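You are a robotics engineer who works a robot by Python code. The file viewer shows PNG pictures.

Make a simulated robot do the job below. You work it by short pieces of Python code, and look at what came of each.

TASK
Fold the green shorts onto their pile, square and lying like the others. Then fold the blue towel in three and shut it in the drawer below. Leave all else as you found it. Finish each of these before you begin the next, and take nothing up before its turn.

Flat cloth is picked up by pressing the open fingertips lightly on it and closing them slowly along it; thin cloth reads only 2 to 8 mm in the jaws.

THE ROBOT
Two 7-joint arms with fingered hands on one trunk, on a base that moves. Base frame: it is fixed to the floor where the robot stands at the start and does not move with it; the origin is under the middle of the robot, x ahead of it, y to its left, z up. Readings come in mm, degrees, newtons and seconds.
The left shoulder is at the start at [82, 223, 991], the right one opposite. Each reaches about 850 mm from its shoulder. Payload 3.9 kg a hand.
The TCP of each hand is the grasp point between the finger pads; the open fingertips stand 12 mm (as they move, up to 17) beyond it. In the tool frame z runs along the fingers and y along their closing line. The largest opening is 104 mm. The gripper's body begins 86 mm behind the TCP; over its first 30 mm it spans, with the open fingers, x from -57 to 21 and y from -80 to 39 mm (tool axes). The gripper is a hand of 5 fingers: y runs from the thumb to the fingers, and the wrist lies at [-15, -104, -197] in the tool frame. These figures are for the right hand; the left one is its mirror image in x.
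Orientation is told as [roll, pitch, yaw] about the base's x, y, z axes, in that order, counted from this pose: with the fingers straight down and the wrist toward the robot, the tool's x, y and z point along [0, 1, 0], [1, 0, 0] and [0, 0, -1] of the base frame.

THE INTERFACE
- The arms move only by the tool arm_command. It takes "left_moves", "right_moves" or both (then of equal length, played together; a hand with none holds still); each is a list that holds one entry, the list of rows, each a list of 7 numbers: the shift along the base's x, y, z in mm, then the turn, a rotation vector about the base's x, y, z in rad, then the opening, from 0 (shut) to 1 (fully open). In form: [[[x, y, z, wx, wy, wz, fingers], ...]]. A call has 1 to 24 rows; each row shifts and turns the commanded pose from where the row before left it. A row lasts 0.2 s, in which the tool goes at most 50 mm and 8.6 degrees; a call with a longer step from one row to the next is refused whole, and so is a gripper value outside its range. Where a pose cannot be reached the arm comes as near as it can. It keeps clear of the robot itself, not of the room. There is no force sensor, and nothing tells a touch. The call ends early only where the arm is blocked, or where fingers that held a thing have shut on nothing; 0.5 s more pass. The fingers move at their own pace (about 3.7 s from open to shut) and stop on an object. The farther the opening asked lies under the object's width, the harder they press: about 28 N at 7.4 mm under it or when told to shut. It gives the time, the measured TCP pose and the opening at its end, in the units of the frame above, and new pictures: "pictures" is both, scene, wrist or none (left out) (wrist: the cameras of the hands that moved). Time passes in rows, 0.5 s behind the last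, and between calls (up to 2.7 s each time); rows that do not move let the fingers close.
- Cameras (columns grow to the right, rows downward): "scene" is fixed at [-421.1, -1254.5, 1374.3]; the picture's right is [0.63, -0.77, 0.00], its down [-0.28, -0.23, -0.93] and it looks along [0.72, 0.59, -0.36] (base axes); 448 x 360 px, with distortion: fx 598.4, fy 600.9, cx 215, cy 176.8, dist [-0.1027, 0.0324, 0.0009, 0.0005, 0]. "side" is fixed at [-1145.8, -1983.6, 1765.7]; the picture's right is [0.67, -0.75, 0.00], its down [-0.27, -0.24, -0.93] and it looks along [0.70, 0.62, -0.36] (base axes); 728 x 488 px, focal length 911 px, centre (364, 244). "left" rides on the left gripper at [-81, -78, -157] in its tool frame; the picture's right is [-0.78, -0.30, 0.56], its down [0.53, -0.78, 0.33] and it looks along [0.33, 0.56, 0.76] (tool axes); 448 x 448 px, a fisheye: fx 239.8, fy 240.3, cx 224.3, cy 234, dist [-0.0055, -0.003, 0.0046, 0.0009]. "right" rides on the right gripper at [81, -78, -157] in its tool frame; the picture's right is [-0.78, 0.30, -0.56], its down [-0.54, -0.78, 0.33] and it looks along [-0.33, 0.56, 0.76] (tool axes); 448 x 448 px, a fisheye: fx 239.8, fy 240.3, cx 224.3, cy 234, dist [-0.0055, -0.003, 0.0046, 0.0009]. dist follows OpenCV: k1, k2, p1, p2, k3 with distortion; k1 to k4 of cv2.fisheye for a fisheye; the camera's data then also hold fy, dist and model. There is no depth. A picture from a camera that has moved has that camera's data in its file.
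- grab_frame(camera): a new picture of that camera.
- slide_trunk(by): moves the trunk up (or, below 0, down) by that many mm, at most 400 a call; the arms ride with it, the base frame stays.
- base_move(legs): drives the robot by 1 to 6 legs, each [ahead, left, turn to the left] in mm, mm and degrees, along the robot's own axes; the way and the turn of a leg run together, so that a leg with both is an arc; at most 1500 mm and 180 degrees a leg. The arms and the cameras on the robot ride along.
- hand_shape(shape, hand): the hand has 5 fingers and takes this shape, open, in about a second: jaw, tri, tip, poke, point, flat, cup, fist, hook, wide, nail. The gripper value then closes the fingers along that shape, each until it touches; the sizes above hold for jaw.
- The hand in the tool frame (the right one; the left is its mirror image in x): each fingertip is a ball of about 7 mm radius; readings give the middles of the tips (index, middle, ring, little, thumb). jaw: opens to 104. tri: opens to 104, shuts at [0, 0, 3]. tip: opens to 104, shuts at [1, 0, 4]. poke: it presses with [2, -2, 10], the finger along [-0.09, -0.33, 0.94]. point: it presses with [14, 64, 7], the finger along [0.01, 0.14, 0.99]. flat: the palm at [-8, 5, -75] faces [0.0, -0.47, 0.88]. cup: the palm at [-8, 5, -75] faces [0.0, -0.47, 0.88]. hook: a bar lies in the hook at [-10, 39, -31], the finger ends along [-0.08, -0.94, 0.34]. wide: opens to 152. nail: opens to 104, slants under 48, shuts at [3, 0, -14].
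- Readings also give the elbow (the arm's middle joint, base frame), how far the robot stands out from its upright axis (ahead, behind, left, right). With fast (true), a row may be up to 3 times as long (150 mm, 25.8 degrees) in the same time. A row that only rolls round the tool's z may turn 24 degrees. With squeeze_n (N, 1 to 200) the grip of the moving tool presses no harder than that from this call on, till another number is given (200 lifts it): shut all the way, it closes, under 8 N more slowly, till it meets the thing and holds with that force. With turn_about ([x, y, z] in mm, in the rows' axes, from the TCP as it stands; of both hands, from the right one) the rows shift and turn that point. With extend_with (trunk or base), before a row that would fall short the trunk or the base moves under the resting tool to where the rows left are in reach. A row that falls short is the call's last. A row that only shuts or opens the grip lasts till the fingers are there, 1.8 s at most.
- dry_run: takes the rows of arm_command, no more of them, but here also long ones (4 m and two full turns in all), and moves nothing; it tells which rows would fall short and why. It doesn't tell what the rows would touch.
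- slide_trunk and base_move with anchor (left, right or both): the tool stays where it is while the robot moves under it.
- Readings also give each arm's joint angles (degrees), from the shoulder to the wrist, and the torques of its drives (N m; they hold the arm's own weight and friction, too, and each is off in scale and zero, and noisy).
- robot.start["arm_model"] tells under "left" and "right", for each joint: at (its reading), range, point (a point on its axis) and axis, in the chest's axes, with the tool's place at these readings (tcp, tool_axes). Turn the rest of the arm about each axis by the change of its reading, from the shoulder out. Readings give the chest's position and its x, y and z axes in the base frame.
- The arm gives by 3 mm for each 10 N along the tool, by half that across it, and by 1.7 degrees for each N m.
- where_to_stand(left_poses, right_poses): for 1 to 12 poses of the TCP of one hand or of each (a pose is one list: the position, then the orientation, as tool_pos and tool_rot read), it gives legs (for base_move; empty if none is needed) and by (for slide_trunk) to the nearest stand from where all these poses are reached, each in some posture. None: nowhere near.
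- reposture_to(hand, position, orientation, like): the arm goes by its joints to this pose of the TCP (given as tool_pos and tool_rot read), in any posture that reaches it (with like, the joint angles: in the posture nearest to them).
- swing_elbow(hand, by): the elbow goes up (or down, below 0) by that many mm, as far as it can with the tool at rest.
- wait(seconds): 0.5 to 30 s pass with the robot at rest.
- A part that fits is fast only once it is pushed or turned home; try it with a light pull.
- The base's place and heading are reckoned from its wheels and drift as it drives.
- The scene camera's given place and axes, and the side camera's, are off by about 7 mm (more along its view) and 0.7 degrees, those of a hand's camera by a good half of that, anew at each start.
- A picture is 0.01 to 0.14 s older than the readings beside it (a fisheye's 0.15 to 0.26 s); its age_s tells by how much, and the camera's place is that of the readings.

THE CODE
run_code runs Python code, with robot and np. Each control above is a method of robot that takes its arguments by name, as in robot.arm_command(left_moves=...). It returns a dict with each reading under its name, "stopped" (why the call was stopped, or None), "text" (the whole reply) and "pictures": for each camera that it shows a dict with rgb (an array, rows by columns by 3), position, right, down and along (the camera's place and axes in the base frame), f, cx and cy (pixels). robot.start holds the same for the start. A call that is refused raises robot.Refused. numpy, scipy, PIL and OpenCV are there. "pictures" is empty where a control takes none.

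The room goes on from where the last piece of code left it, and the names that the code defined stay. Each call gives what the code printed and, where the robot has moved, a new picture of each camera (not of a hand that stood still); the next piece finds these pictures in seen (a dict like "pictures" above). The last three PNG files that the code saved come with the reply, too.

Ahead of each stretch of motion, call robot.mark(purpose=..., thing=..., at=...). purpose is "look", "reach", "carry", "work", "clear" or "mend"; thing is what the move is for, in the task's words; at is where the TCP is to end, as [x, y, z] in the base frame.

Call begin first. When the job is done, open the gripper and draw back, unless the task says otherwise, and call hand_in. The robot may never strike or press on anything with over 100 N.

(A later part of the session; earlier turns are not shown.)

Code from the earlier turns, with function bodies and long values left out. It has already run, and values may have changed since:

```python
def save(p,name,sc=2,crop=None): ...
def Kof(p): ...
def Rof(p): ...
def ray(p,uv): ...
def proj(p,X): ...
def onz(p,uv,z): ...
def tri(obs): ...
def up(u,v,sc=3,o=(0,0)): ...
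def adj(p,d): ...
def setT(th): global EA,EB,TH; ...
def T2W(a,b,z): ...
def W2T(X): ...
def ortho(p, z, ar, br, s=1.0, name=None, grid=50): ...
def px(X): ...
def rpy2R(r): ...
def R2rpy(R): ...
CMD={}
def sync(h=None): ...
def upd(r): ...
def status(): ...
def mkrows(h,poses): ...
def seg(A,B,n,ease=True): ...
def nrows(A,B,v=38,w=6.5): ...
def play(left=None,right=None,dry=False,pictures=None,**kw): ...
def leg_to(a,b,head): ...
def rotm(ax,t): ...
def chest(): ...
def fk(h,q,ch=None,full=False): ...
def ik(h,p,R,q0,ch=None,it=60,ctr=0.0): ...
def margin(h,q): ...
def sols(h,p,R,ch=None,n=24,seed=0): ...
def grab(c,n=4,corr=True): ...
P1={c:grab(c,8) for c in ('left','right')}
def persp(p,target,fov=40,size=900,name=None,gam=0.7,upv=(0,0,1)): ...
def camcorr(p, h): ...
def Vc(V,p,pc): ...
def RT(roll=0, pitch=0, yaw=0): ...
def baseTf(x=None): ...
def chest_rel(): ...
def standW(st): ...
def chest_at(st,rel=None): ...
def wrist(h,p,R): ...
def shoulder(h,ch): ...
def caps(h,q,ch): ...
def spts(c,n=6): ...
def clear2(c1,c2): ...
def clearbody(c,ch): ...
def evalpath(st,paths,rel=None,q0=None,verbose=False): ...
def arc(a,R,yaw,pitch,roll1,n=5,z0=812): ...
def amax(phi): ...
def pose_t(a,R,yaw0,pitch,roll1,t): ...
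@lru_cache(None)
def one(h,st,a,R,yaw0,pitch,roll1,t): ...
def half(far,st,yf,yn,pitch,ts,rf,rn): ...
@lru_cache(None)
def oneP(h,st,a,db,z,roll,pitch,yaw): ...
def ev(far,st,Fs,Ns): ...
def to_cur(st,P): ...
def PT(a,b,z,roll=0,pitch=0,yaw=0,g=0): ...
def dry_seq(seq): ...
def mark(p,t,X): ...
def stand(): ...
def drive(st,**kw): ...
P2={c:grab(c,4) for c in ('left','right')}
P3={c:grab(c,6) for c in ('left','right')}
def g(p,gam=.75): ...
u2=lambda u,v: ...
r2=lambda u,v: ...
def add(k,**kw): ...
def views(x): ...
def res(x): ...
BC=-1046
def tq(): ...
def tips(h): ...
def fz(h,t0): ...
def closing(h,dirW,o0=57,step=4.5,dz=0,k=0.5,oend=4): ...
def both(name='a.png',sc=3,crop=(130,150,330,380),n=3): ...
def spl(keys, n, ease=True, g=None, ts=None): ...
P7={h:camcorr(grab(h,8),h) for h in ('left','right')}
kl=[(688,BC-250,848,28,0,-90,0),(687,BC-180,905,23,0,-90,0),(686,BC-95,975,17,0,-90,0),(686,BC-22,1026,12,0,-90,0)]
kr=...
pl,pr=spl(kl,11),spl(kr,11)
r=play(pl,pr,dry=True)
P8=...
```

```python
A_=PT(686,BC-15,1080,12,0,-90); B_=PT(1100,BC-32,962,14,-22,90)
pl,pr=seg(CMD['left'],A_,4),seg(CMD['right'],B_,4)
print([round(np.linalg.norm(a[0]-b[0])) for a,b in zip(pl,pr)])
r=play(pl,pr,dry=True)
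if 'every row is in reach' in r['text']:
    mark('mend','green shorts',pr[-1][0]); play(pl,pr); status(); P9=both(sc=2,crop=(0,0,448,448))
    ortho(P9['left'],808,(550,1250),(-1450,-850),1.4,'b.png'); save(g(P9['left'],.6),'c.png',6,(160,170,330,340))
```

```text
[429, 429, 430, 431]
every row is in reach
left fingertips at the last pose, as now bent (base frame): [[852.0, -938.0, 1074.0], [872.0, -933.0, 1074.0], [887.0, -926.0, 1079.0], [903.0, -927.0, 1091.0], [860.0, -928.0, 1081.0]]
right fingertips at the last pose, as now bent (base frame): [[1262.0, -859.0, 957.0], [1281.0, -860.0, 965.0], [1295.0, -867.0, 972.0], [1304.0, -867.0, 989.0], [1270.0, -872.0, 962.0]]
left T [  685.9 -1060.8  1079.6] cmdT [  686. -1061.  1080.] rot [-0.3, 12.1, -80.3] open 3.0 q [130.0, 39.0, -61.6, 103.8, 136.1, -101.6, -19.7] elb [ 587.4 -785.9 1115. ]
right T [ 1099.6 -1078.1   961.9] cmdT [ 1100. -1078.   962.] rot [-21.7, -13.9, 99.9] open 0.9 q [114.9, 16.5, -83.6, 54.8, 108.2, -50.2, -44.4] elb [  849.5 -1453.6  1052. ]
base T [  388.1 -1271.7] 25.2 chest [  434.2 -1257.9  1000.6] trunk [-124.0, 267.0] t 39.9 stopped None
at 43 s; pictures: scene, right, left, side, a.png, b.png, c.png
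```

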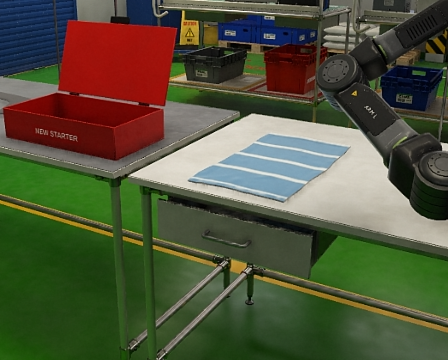

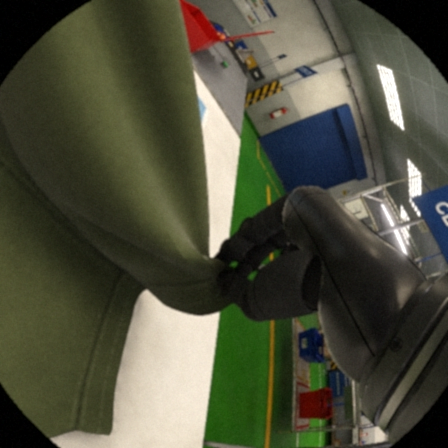

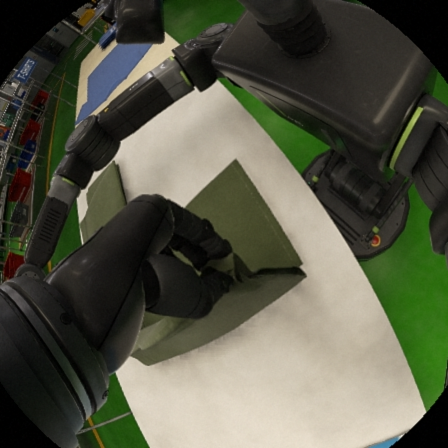

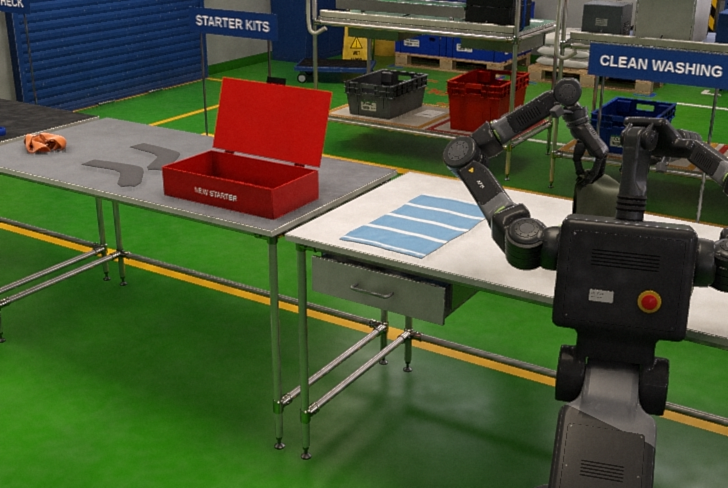

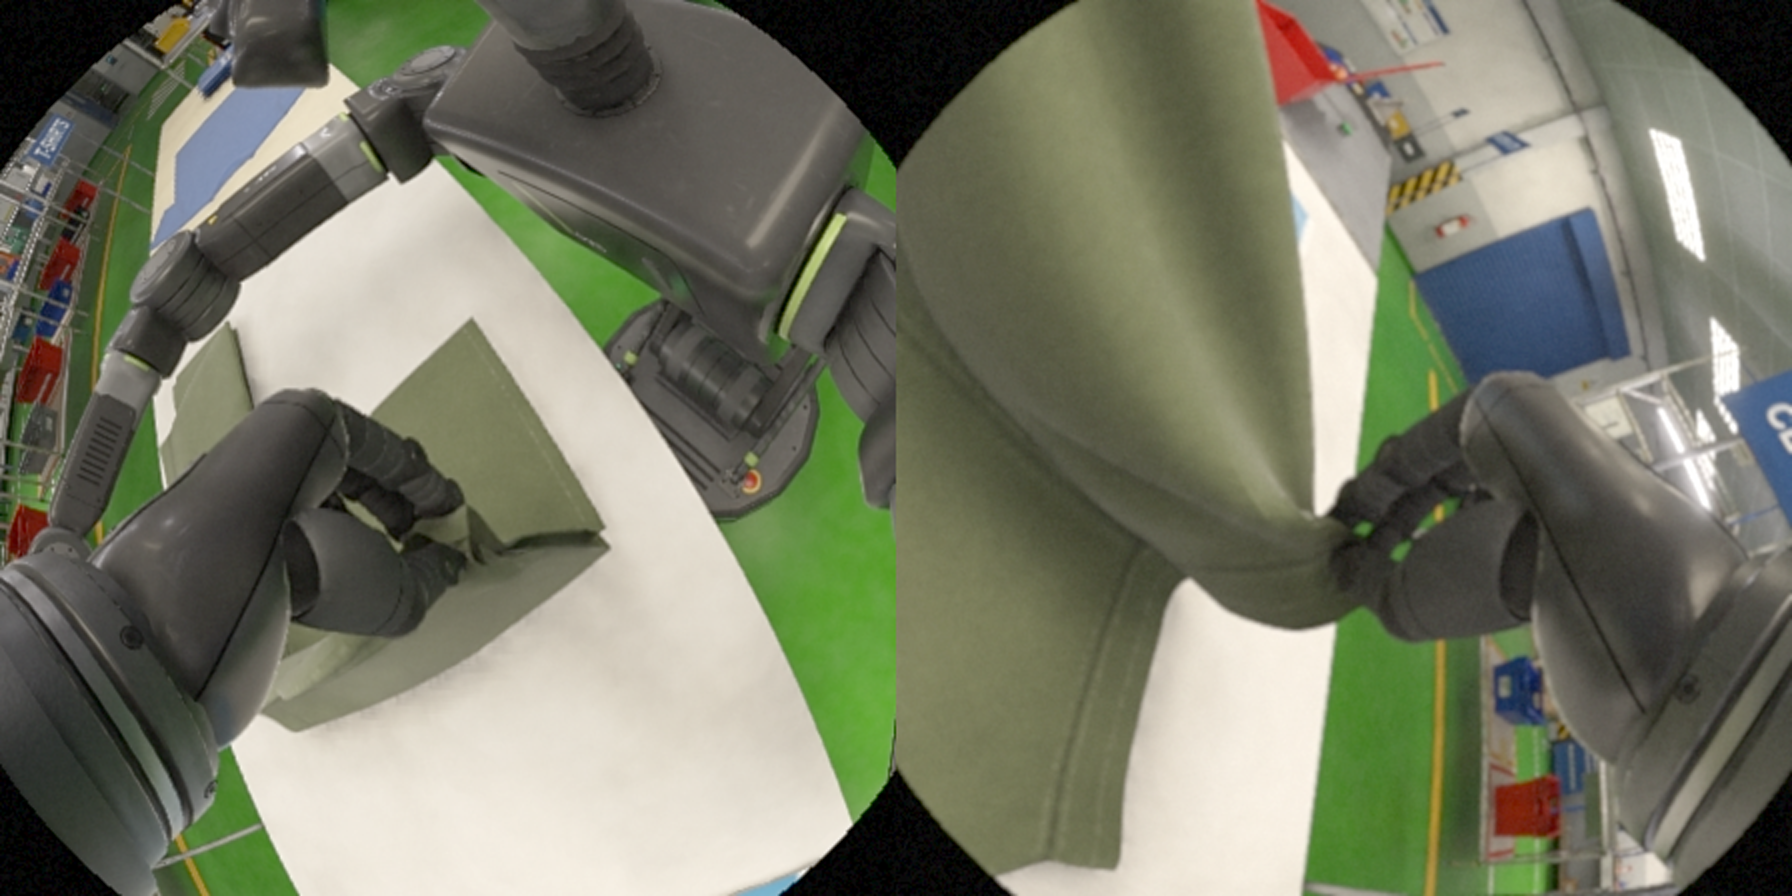

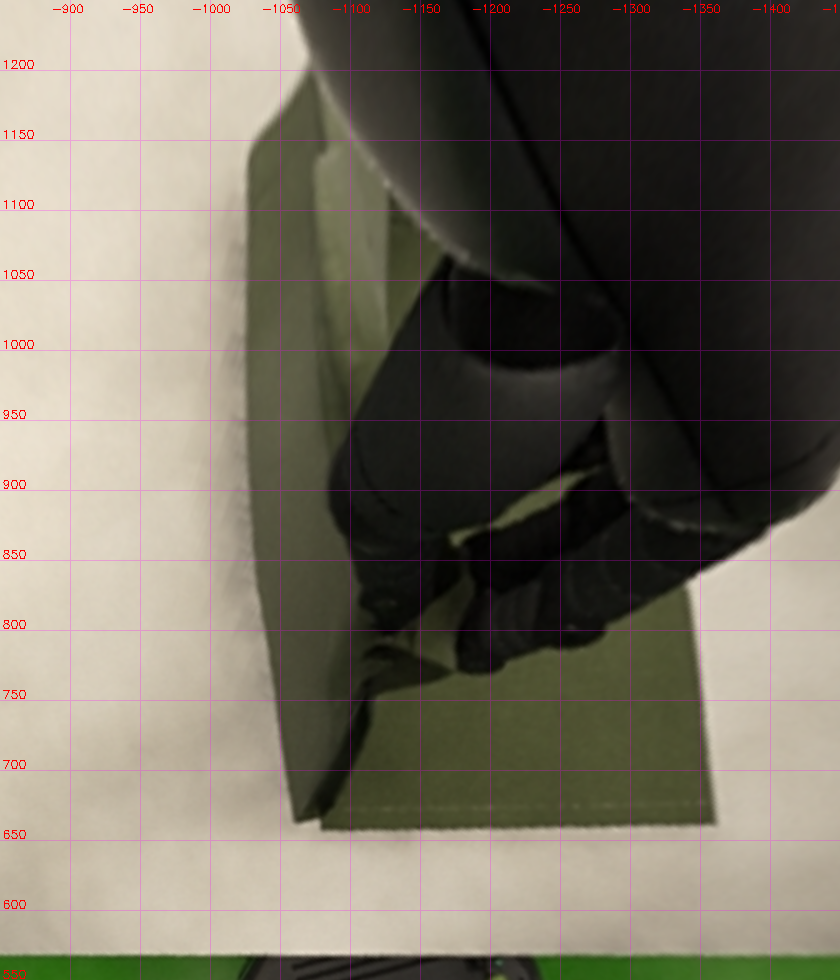

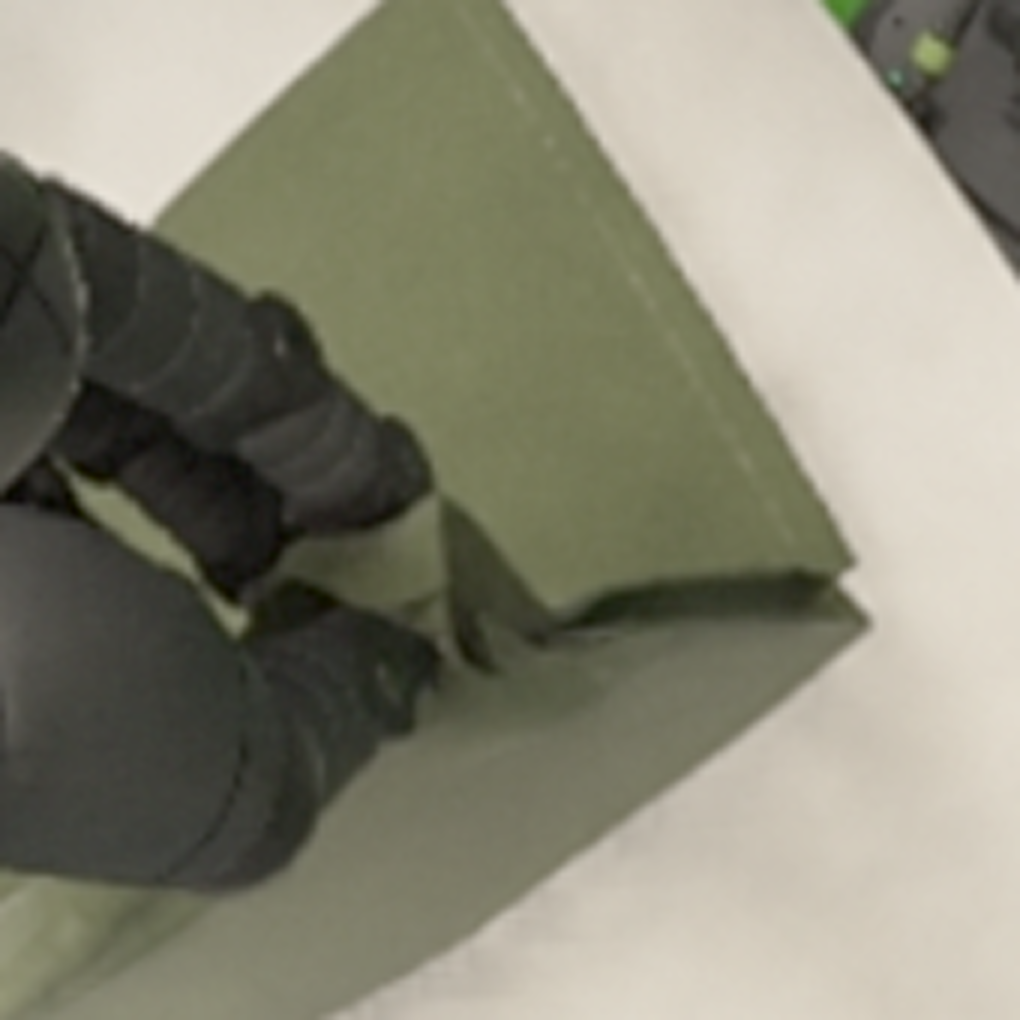

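```python
kl=[(686,BC-15,1080,12,0,-90,0),(685,BC-34,1065,13,0,-90,0),(684,BC-66,1033,15,0,-90,0),(684,BC-120,980,19,0,-90,0),(683,BC-195,905,25,0,-90,0),(683,BC-268,840,30,0,-90,0)]
kr=[(1100,BC-32,962,14,-22,90,0),(1101,BC-42,950,15,-21,90,0),(1103,BC-58,930,17,-20,90,0),(1105,BC-86,900,20,-18,90,0),(1107,BC-124,864,24,-16,90,0),(1108,BC-162,835,28,-14,90,0)]
ts=[0,.1,.24,.45,.73,1]
pl,pr=spl(kl,17,ts=ts),spl(kr,17,ts=ts)
print([round(np.linalg.norm(a[0]-b[0])) for a,b in zip(pl,pr)])
r=play(pl,pr,dry=True)
if 'every row is in reach' in r['text']:
    mark('work','green shorts',pr[-1][0]); play(pl,pr); status(); P10=both(sc=2,crop=(0,0,448,448))
    ortho(P10['left'],810,(550,1250),(-1450,-850),1.4,'b.png'); ortho(P10['right'],810,(800,1250),(-1400,-850),2,'c.png')
```

```text
[431, 432, 432, 432, 431, 431, 430, 430, 430, 430, 431, 432, 433, 435, 436, 437, 438]
every row is in reach
left fingertips at the last pose, as now bent (base frame): [[893.0, -1185.0, 831.0], [913.0, -1180.0, 832.0], [928.0, -1175.0, 836.0], [945.0, -1179.0, 848.0], [901.0, -1177.0, 840.0]]
right fingertips at the last pose, as now bent (base frame): [[1292.0, -986.0, 834.0], [1312.0, -987.0, 839.0], [1327.0, -994.0, 842.0], [1339.0, -997.0, 856.0], [1301.0, -998.0, 835.0]]
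left T [  683.5 -1315.4   839.4] cmdT [  683. -1314.   840.] rot [0.1, 30.1, -79.9] open 3.0 q [123.9, -8.9, -89.4, 106.0, 106.4, -75.7, 8.9] elb [  720.4 -1022.6  1097. ]
right T [ 1107.3 -1210.    835. ] cmdT [ 1108. -1208.   835.] rot [-14.0, -28.0, 99.8] open 0.0 q [90.4, 37.8, -68.8, 66.5, 123.3, -46.9, -68.1] elb [  830.1 -1575.1   931. ]
base T [  388.1 -1271.7] 25.2 chest [  434.7 -1260.   1000. ] trunk [-124.0, 267.0] t 46.7 stopped None
at 47 s; pictures: scene, right, left, side, a.png, b.png, c.png
```

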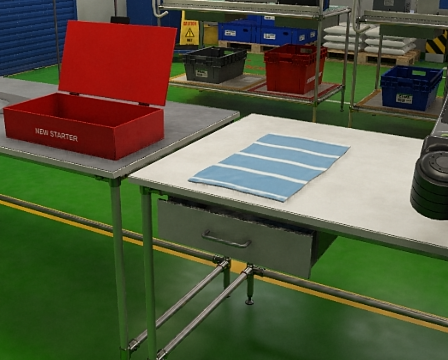

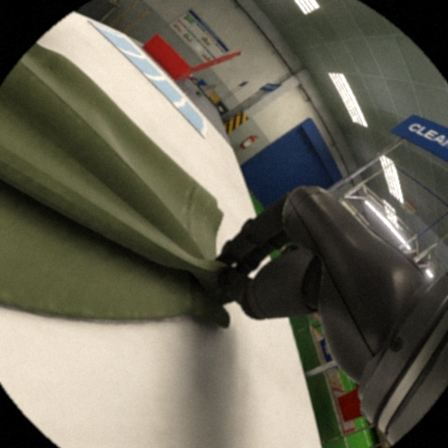

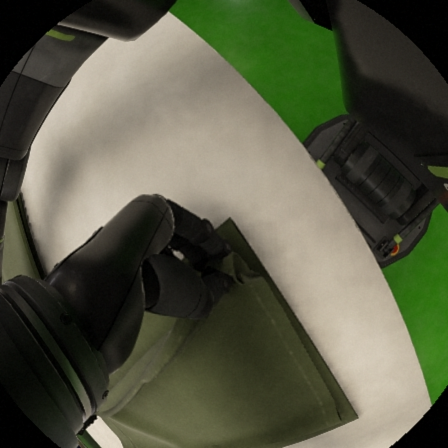

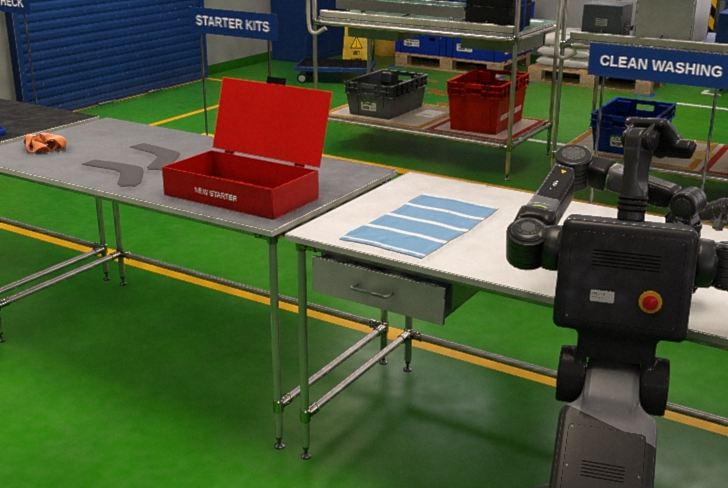

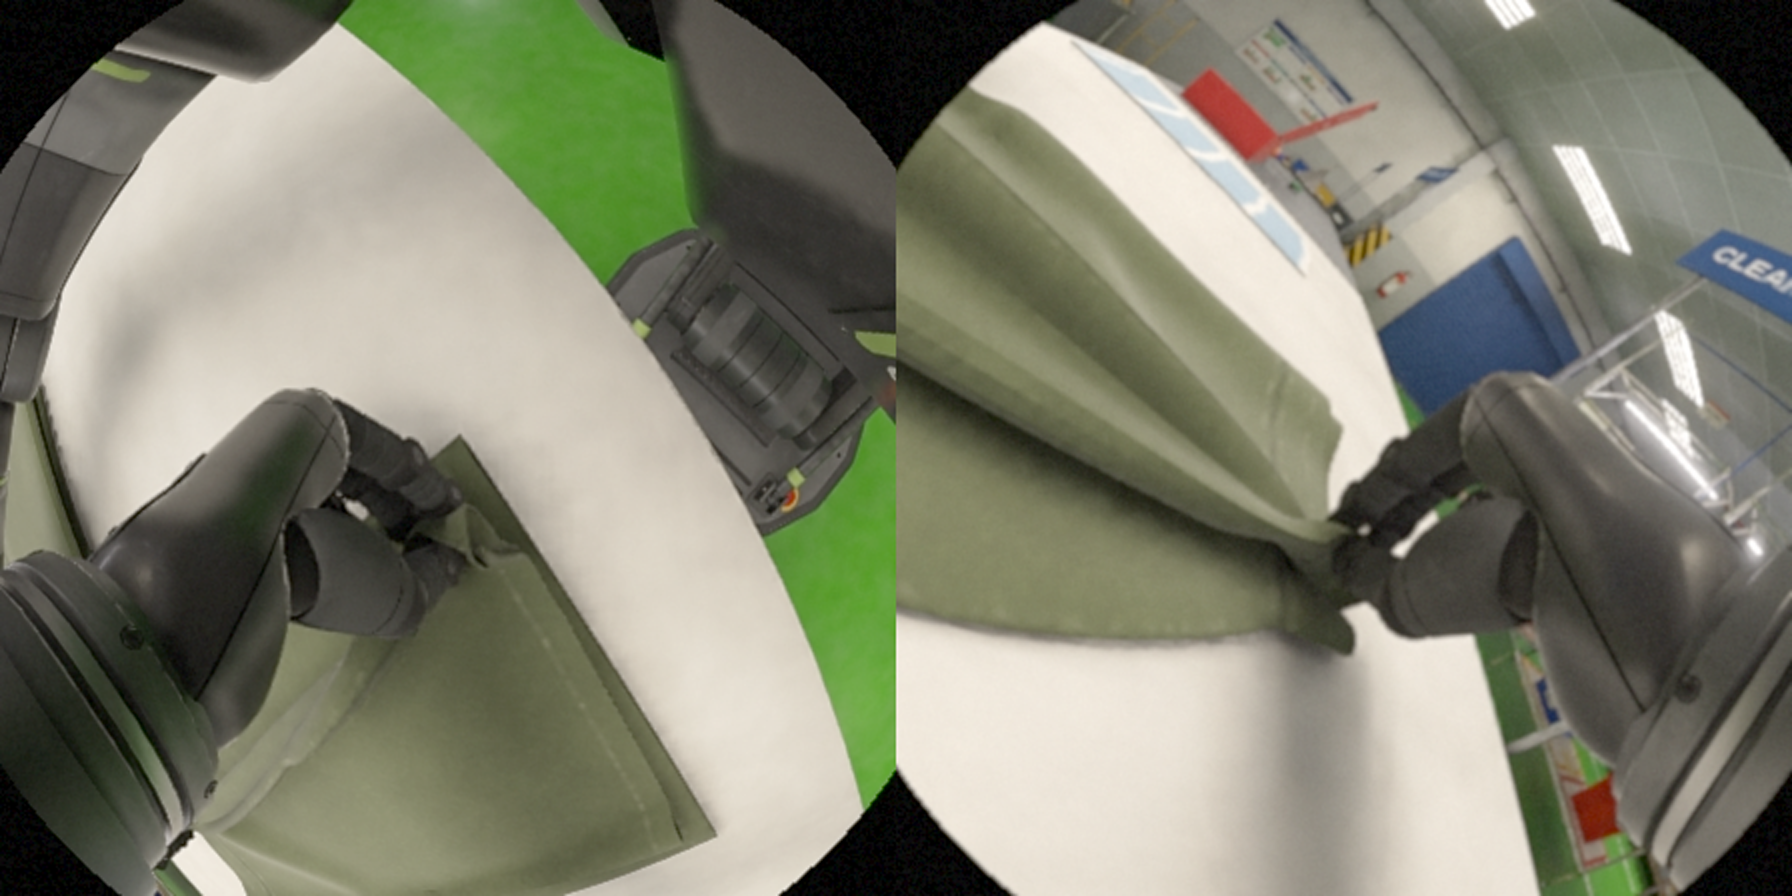

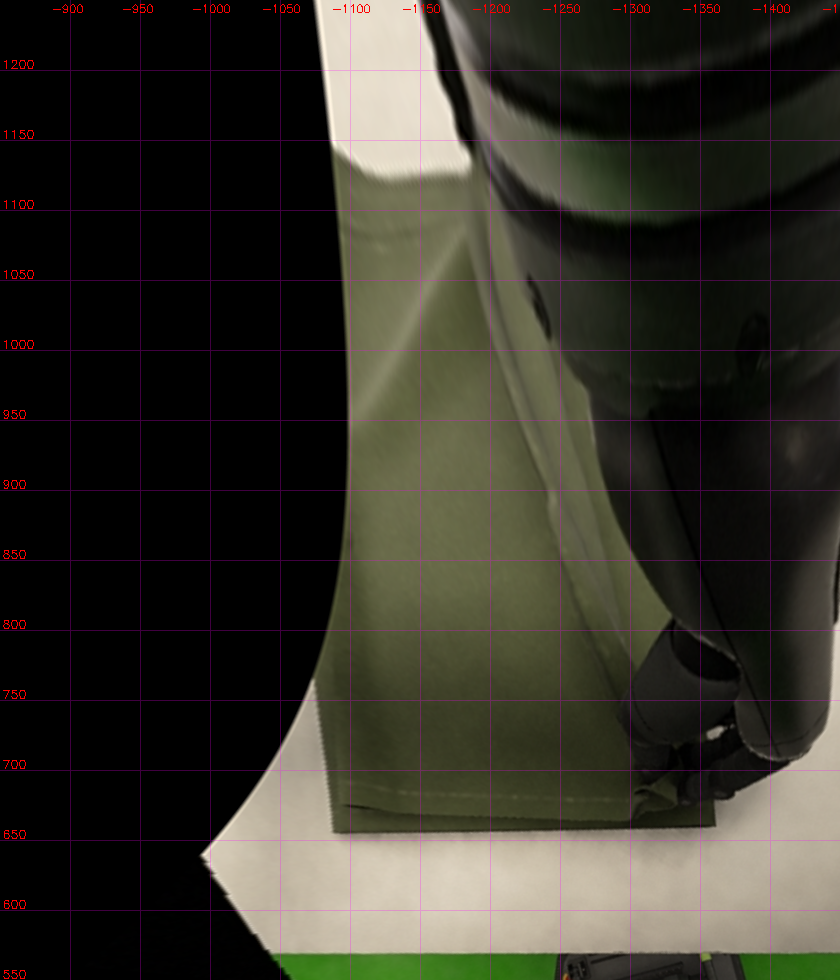

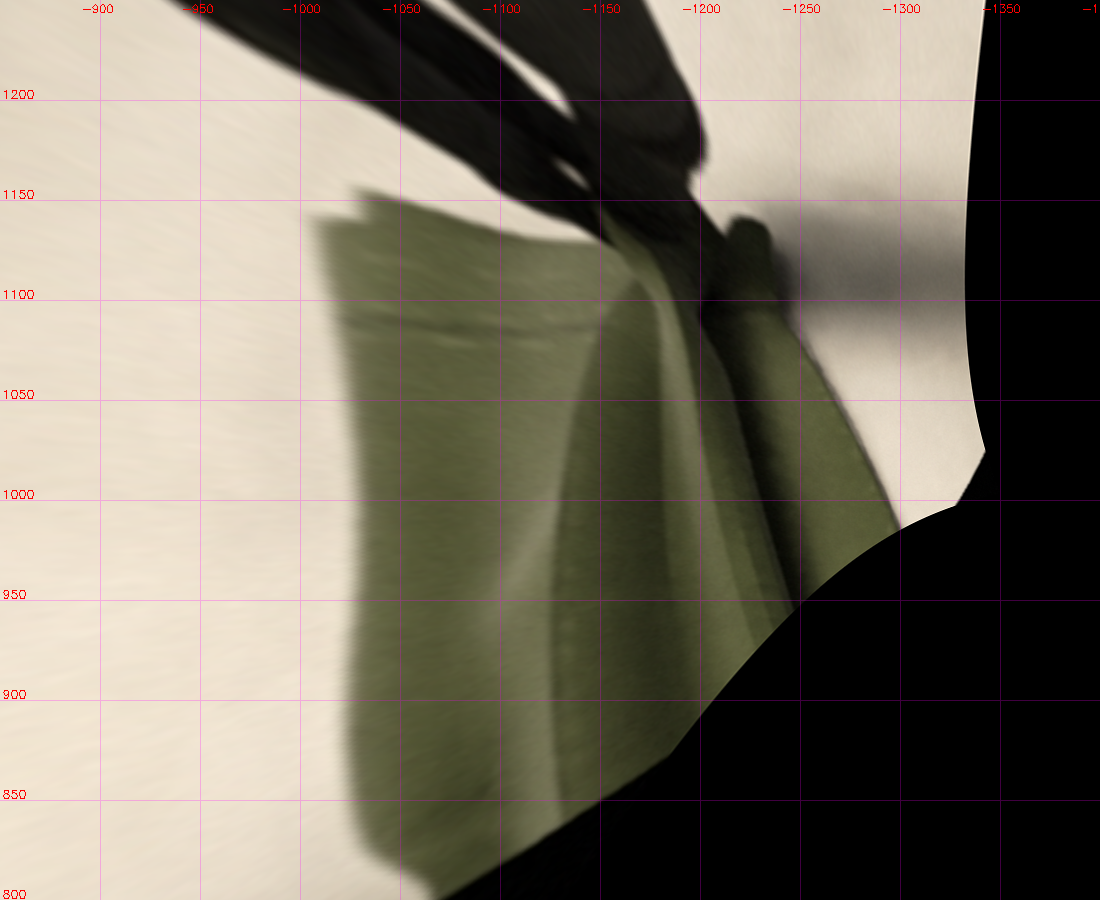

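```python
for rl,rr in ((48,42),(42,40),(36,38)):
    A_=PT(683,BC-286,836,rl,0,-90); B_=PT(1108,BC-176,834,rr,-12,90)
    pl,pr=seg(CMD['left'],A_,4),seg(CMD['right'],B_,4)
    r=play(pl,pr,dry=True)
    if 'every row is in reach' in r['text']:
        mark('work','green shorts',pr[-1][0]); play(pl,pr); status(); P11=both(sc=2,crop=(0,0,448,448))
        ortho(P11['left'],812,(550,1250),(-1450,-850),1.4,'b.png'); persp(P11['right'],T2W(950,-1170,815),95,900,'c.png',gam=.7); break
```

```text
left hand would fall short: row 4 (row 4: the arm would meet the robot's body; short by 4.0 mm and 4.0 degrees; the last pose is in reach with the trunk moved by 50.0 mm; with extend_with the robot looks for a place from which the rows are in reach)
left fingertips at the last pose, as now bent (base frame): [[895.0, -1199.0, 824.0], [915.0, -1195.0, 826.0], [931.0, -1192.0, 833.0], [948.0, -1198.0, 840.0], [904.0, -1195.0, 835.0]]
right fingertips at the last pose, as now bent (base frame): [[1296.0, -1001.0, 836.0], [1313.0, -1002.0, 838.0], [1329.0, -1009.0, 840.0], [1343.0, -1015.0, 852.0], [1304.0, -1011.0, 834.0]]
every row is in reach
left fingertips at the last pose, as now bent (base frame): [[896.0, -1200.0, 824.0], [915.0, -1196.0, 827.0], [931.0, -1192.0, 833.0], [948.0, -1198.0, 841.0], [904.0, -1195.0, 836.0]]
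right fingertips at the last pose, as now bent (base frame): [[1296.0, -1001.0, 836.0], [1313.0, -1002.0, 838.0], [1329.0, -1009.0, 840.0], [1343.0, -1014.0, 852.0], [1304.0, -1011.0, 834.0]]
left T [  683.2 -1333.2   835.6] cmdT [  683. -1332.   836.] rot [0.0, 42.2, -79.8] open 3.0 q [121.6, -20.2, -88.8, 94.4, 106.2, -89.2, 9.0] elb [  722.4 -1085.9  1079. ]
right T [ 1107.1 -1223.4   833.2] cmdT [ 1108. -1222.   834.] rot [-12.3, -39.7, 100.2] open 0.0 q [82.3, 38.8, -60.5, 63.8, 136.0, -48.7, -81.0] elb [  818.3 -1584.2   899. ]
base T [  388.1 -1271.7] 25.2 chest [  434.9 -1260.4  1000. ] trunk [-124.0, 267.0] t 49.1 stopped None
at 49 s; pictures: scene, right, left, side, a.png, b.png, c.png
```

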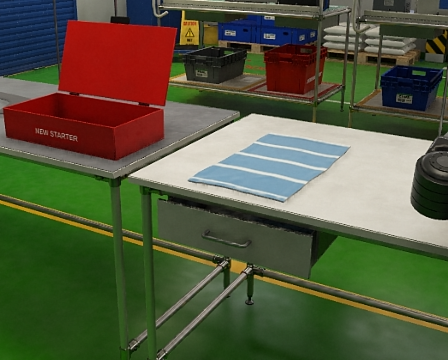

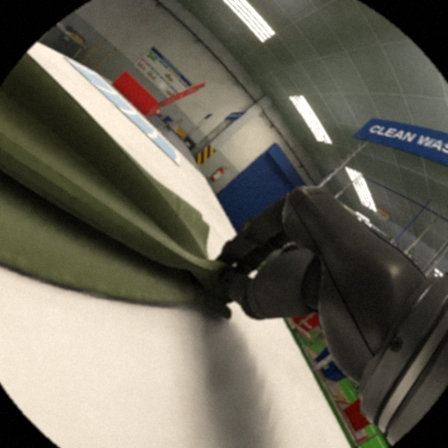

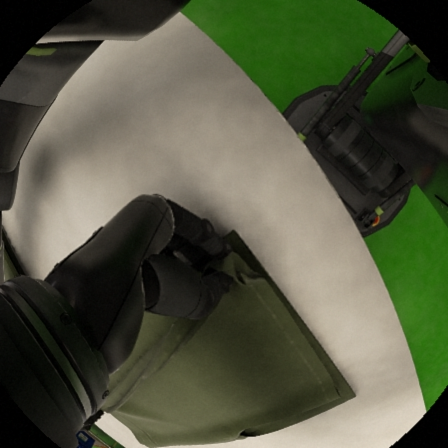

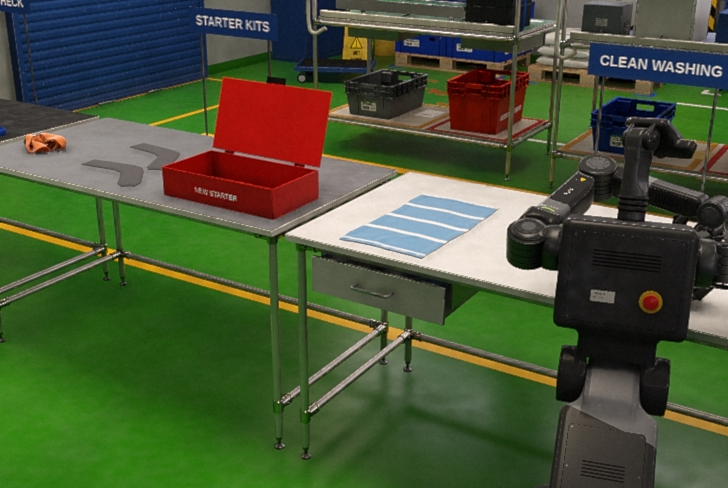

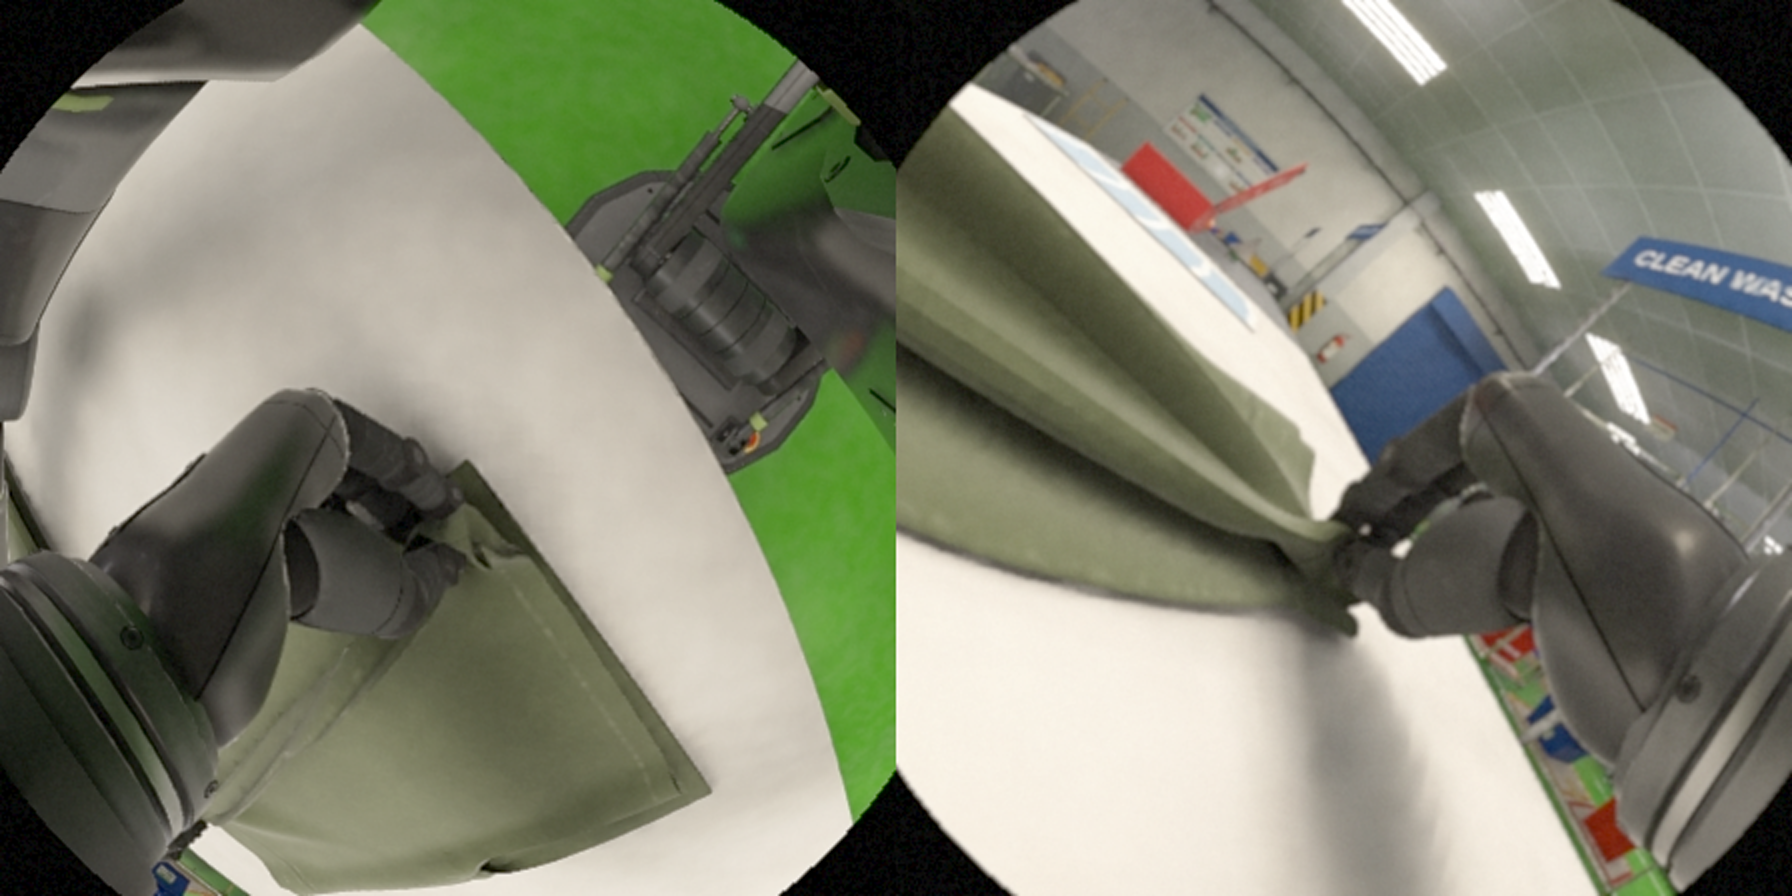

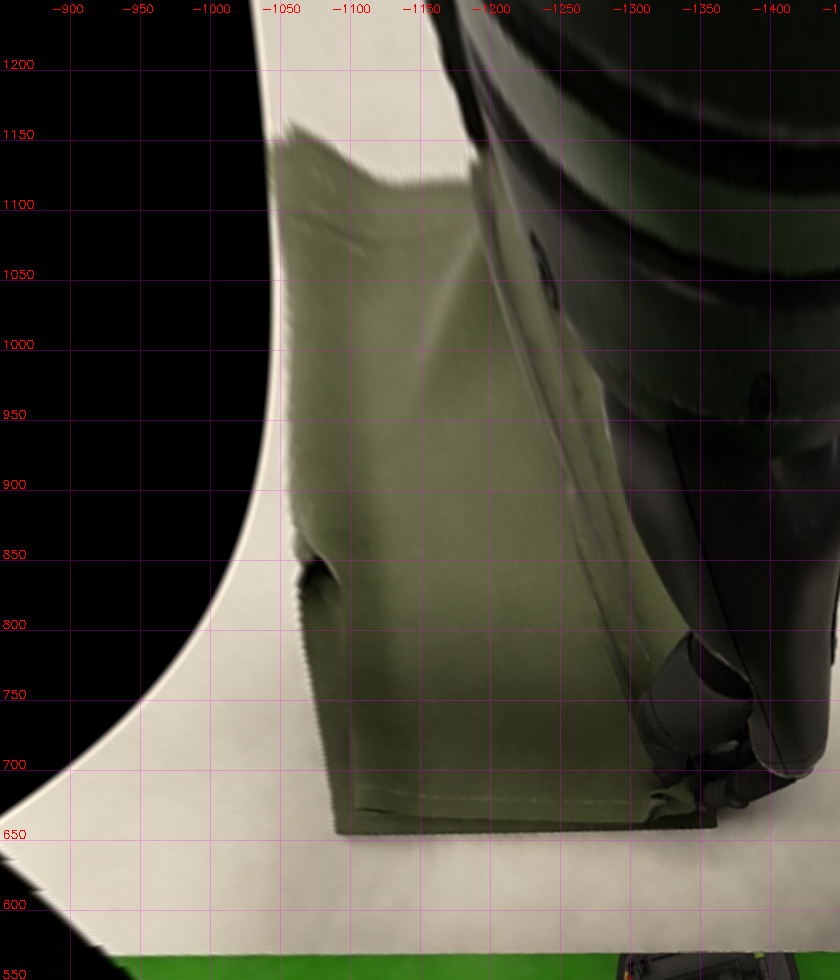

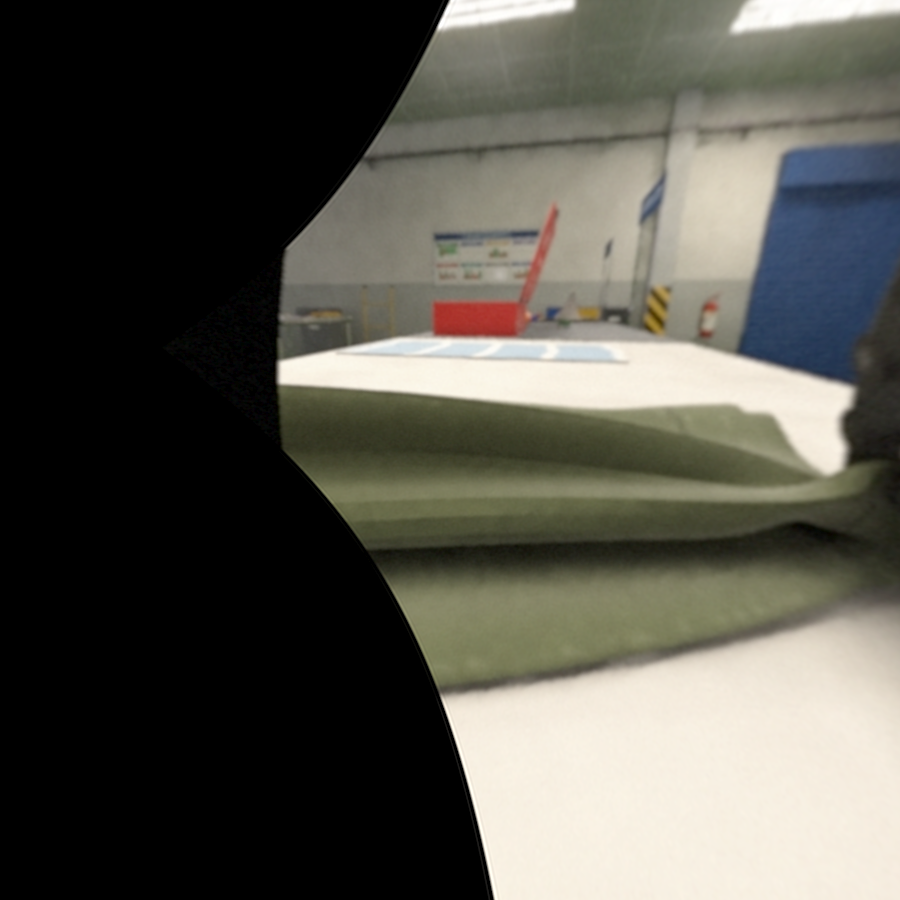

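```python
kl=[(683,BC-286,836,42,0,-90,0),(683,BC-288,835,32,0,-90,.17),(683,BC-294,831,20,0,-90,.33),(684,BC-325,826,8,0,-90,.33),(686,BC-356,830,2,0,-90,.33),(700,BC-350,880,0,0,-80,.4)]
kr=[(1108,BC-176,834,40,-12,90,0),(1108,BC-178,836,33,-12,90,.17),(1108,BC-184,836,24,-12,90,.33),(1108,BC-212,833,14,-12,90,.33),(1107,BC-244,838,8,-12,90,.33),(1085,BC-270,890,4,-10,78,.4)]
ts=[0,3/15,6/15,9/15,12/15,1]
pl,pr=spl(kl,15,ease=False,ts=ts),spl(kr,15,ease=False,ts=ts)
for p_ in (pl,pr): p_[0][2]=p_[1][2]=max(p_[1][2],.13)
r=play(pl,pr,dry=True)
if 'every row is in reach' in r['text']:
    mark('clear','green shorts',pr[-1][0]); play(pl,pr); status(); P12=both(sc=2,crop=(0,0,448,448))
    ortho(P12['left'],812,(550,1250),(-1450,-850),1.4,'b.png'); ortho(P12['right'],812,(700,1250),(-1450,-850),1.4,'c.png')
```

```text
every row is in reach
left fingertips at the last pose, as now bent (base frame): [[927.0, -1267.0, 875.0], [945.0, -1259.0, 876.0], [958.0, -1248.0, 880.0], [974.0, -1244.0, 892.0], [932.0, -1255.0, 881.0]]
right fingertips at the last pose, as now bent (base frame): [[1292.0, -1097.0, 885.0], [1308.0, -1100.0, 889.0], [1323.0, -1107.0, 894.0], [1336.0, -1107.0, 909.0], [1298.0, -1108.0, 890.0]]
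left T [  699.2 -1395.3   880. ] cmdT [  700. -1396.   880.] rot [0.0, -0.1, -70.0] open 39.8 q [123.6, -2.7, -86.8, 111.1, 94.0, -50.5, 24.0] elb [ 717.6 -986.6 1097. ]
right T [ 1083.5 -1315.9   890.5] cmdT [ 1085. -1316.   890.] rot [-9.1, -6.1, 88.2] open 41.2 q [110.2, 47.9, -82.7, 76.6, 109.2, -61.7, -39.5] elb [  812.  -1625.7  1015. ]
base T [  388.1 -1271.7] 25.2 chest [  434.9 -1260.    999.4] trunk [-124.0, 267.0] t 53.4 stopped None
at 53 s; pictures: scene, right, left, side, a.png, b.png, c.png
```

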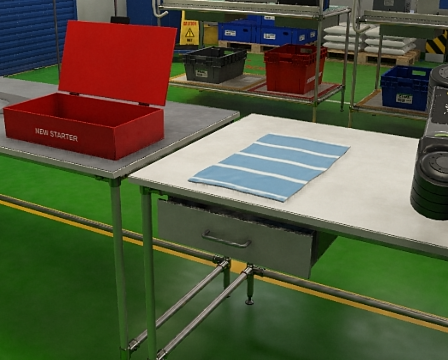

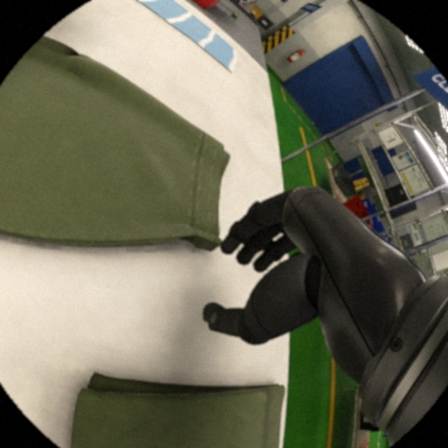

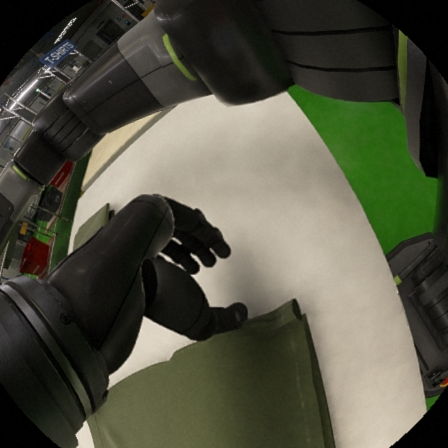

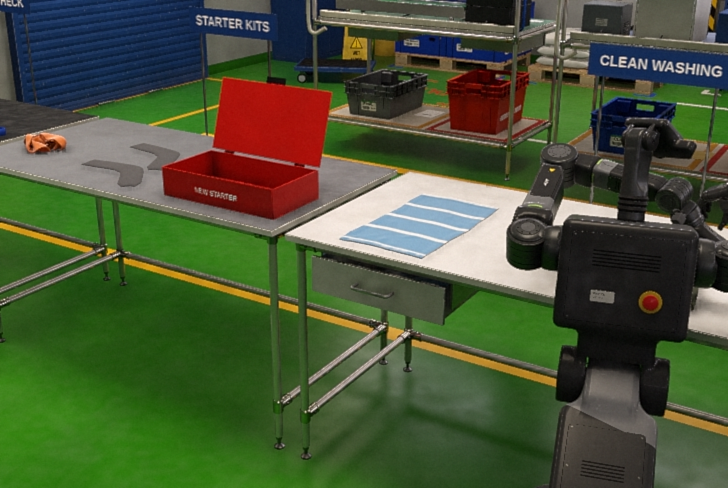

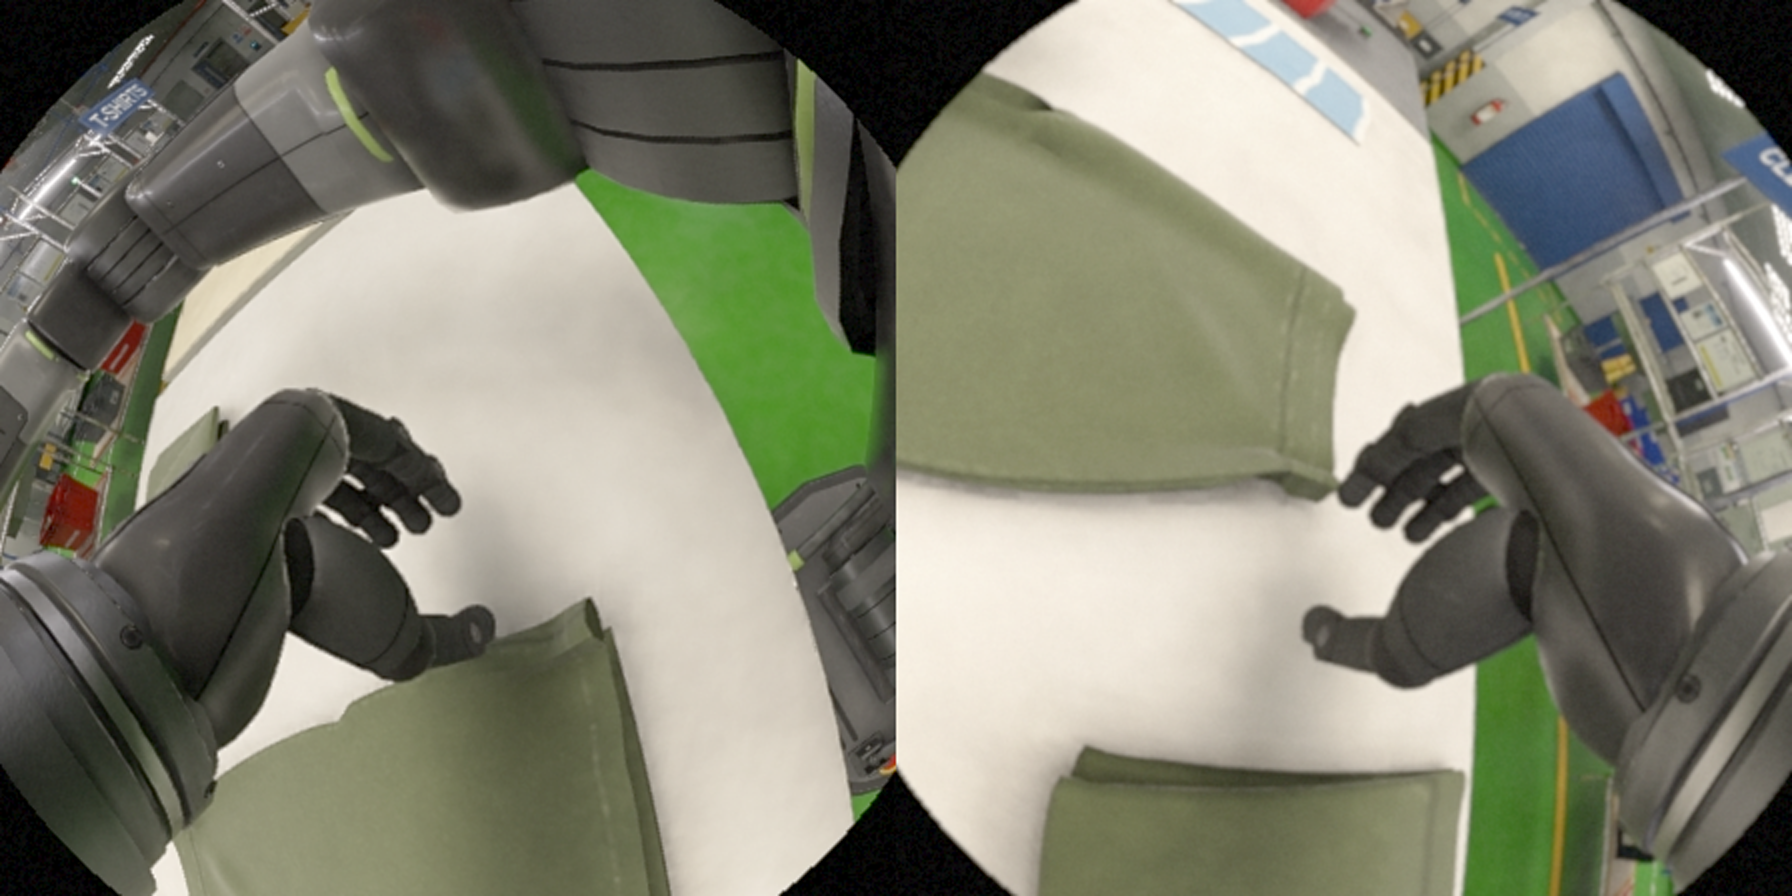

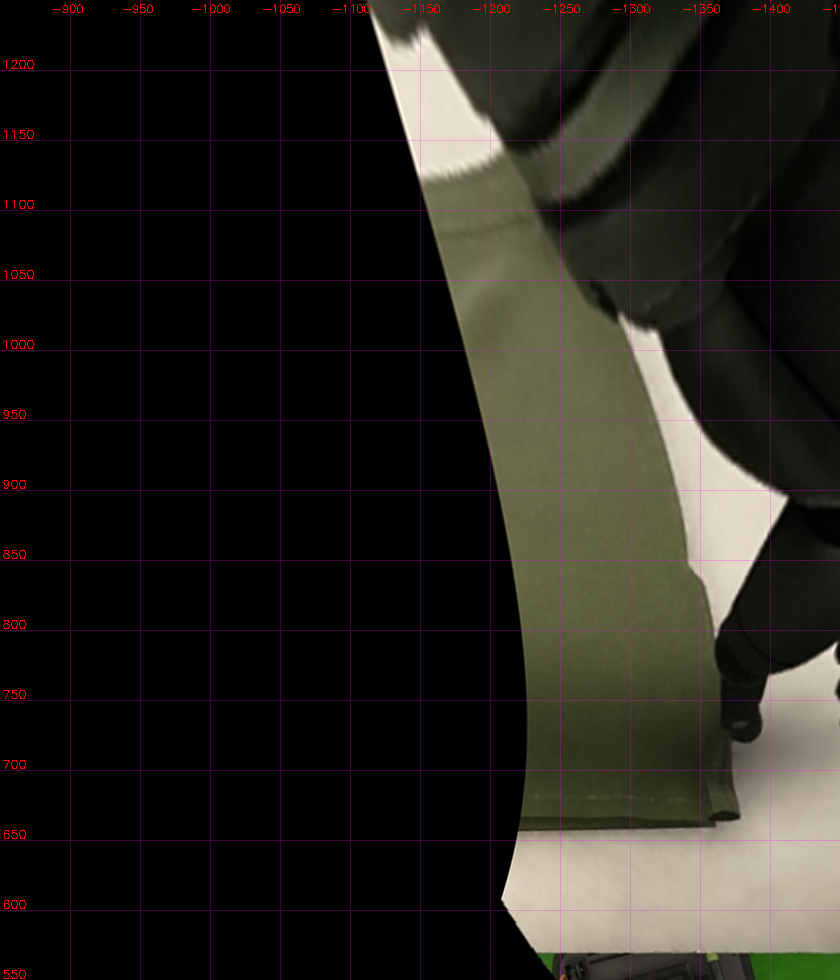

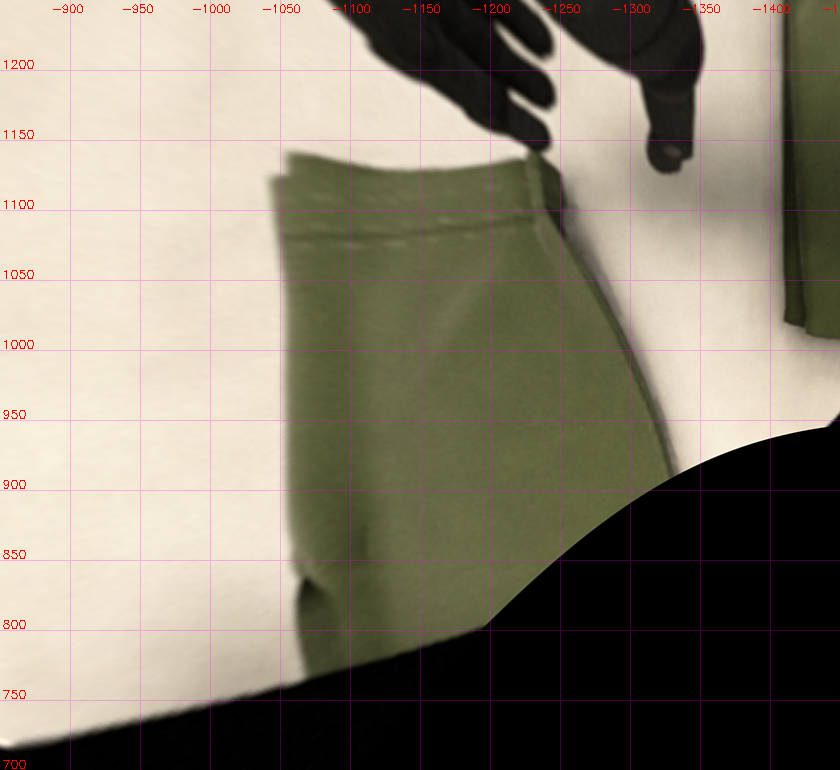

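```python
P12={h:camcorr(grab(h,8),h) for h in ('left','right')}
print(W2T(P12['right']['position']))
persp(P12['right'],T2W(1130,-1430,815),70,1000,'a.png',gam=.6,upv=EA)
C1={h:camcorr(P1[h],h) for h in P1}; C2={h:camcorr(P2[h],h) for h in P2}
persp(camcorr(P3['left'],'left'),T2W(1050,-1530,815),22,900,'b.png',gam=.6)
persp(P8['left'],T2W(1100,-1550,815),32,900,'c.png',gam=.6);
```

```text
[  963.8 -1384.5  1019.6]
at 53 s; pictures: a.png, b.png, c.png
```

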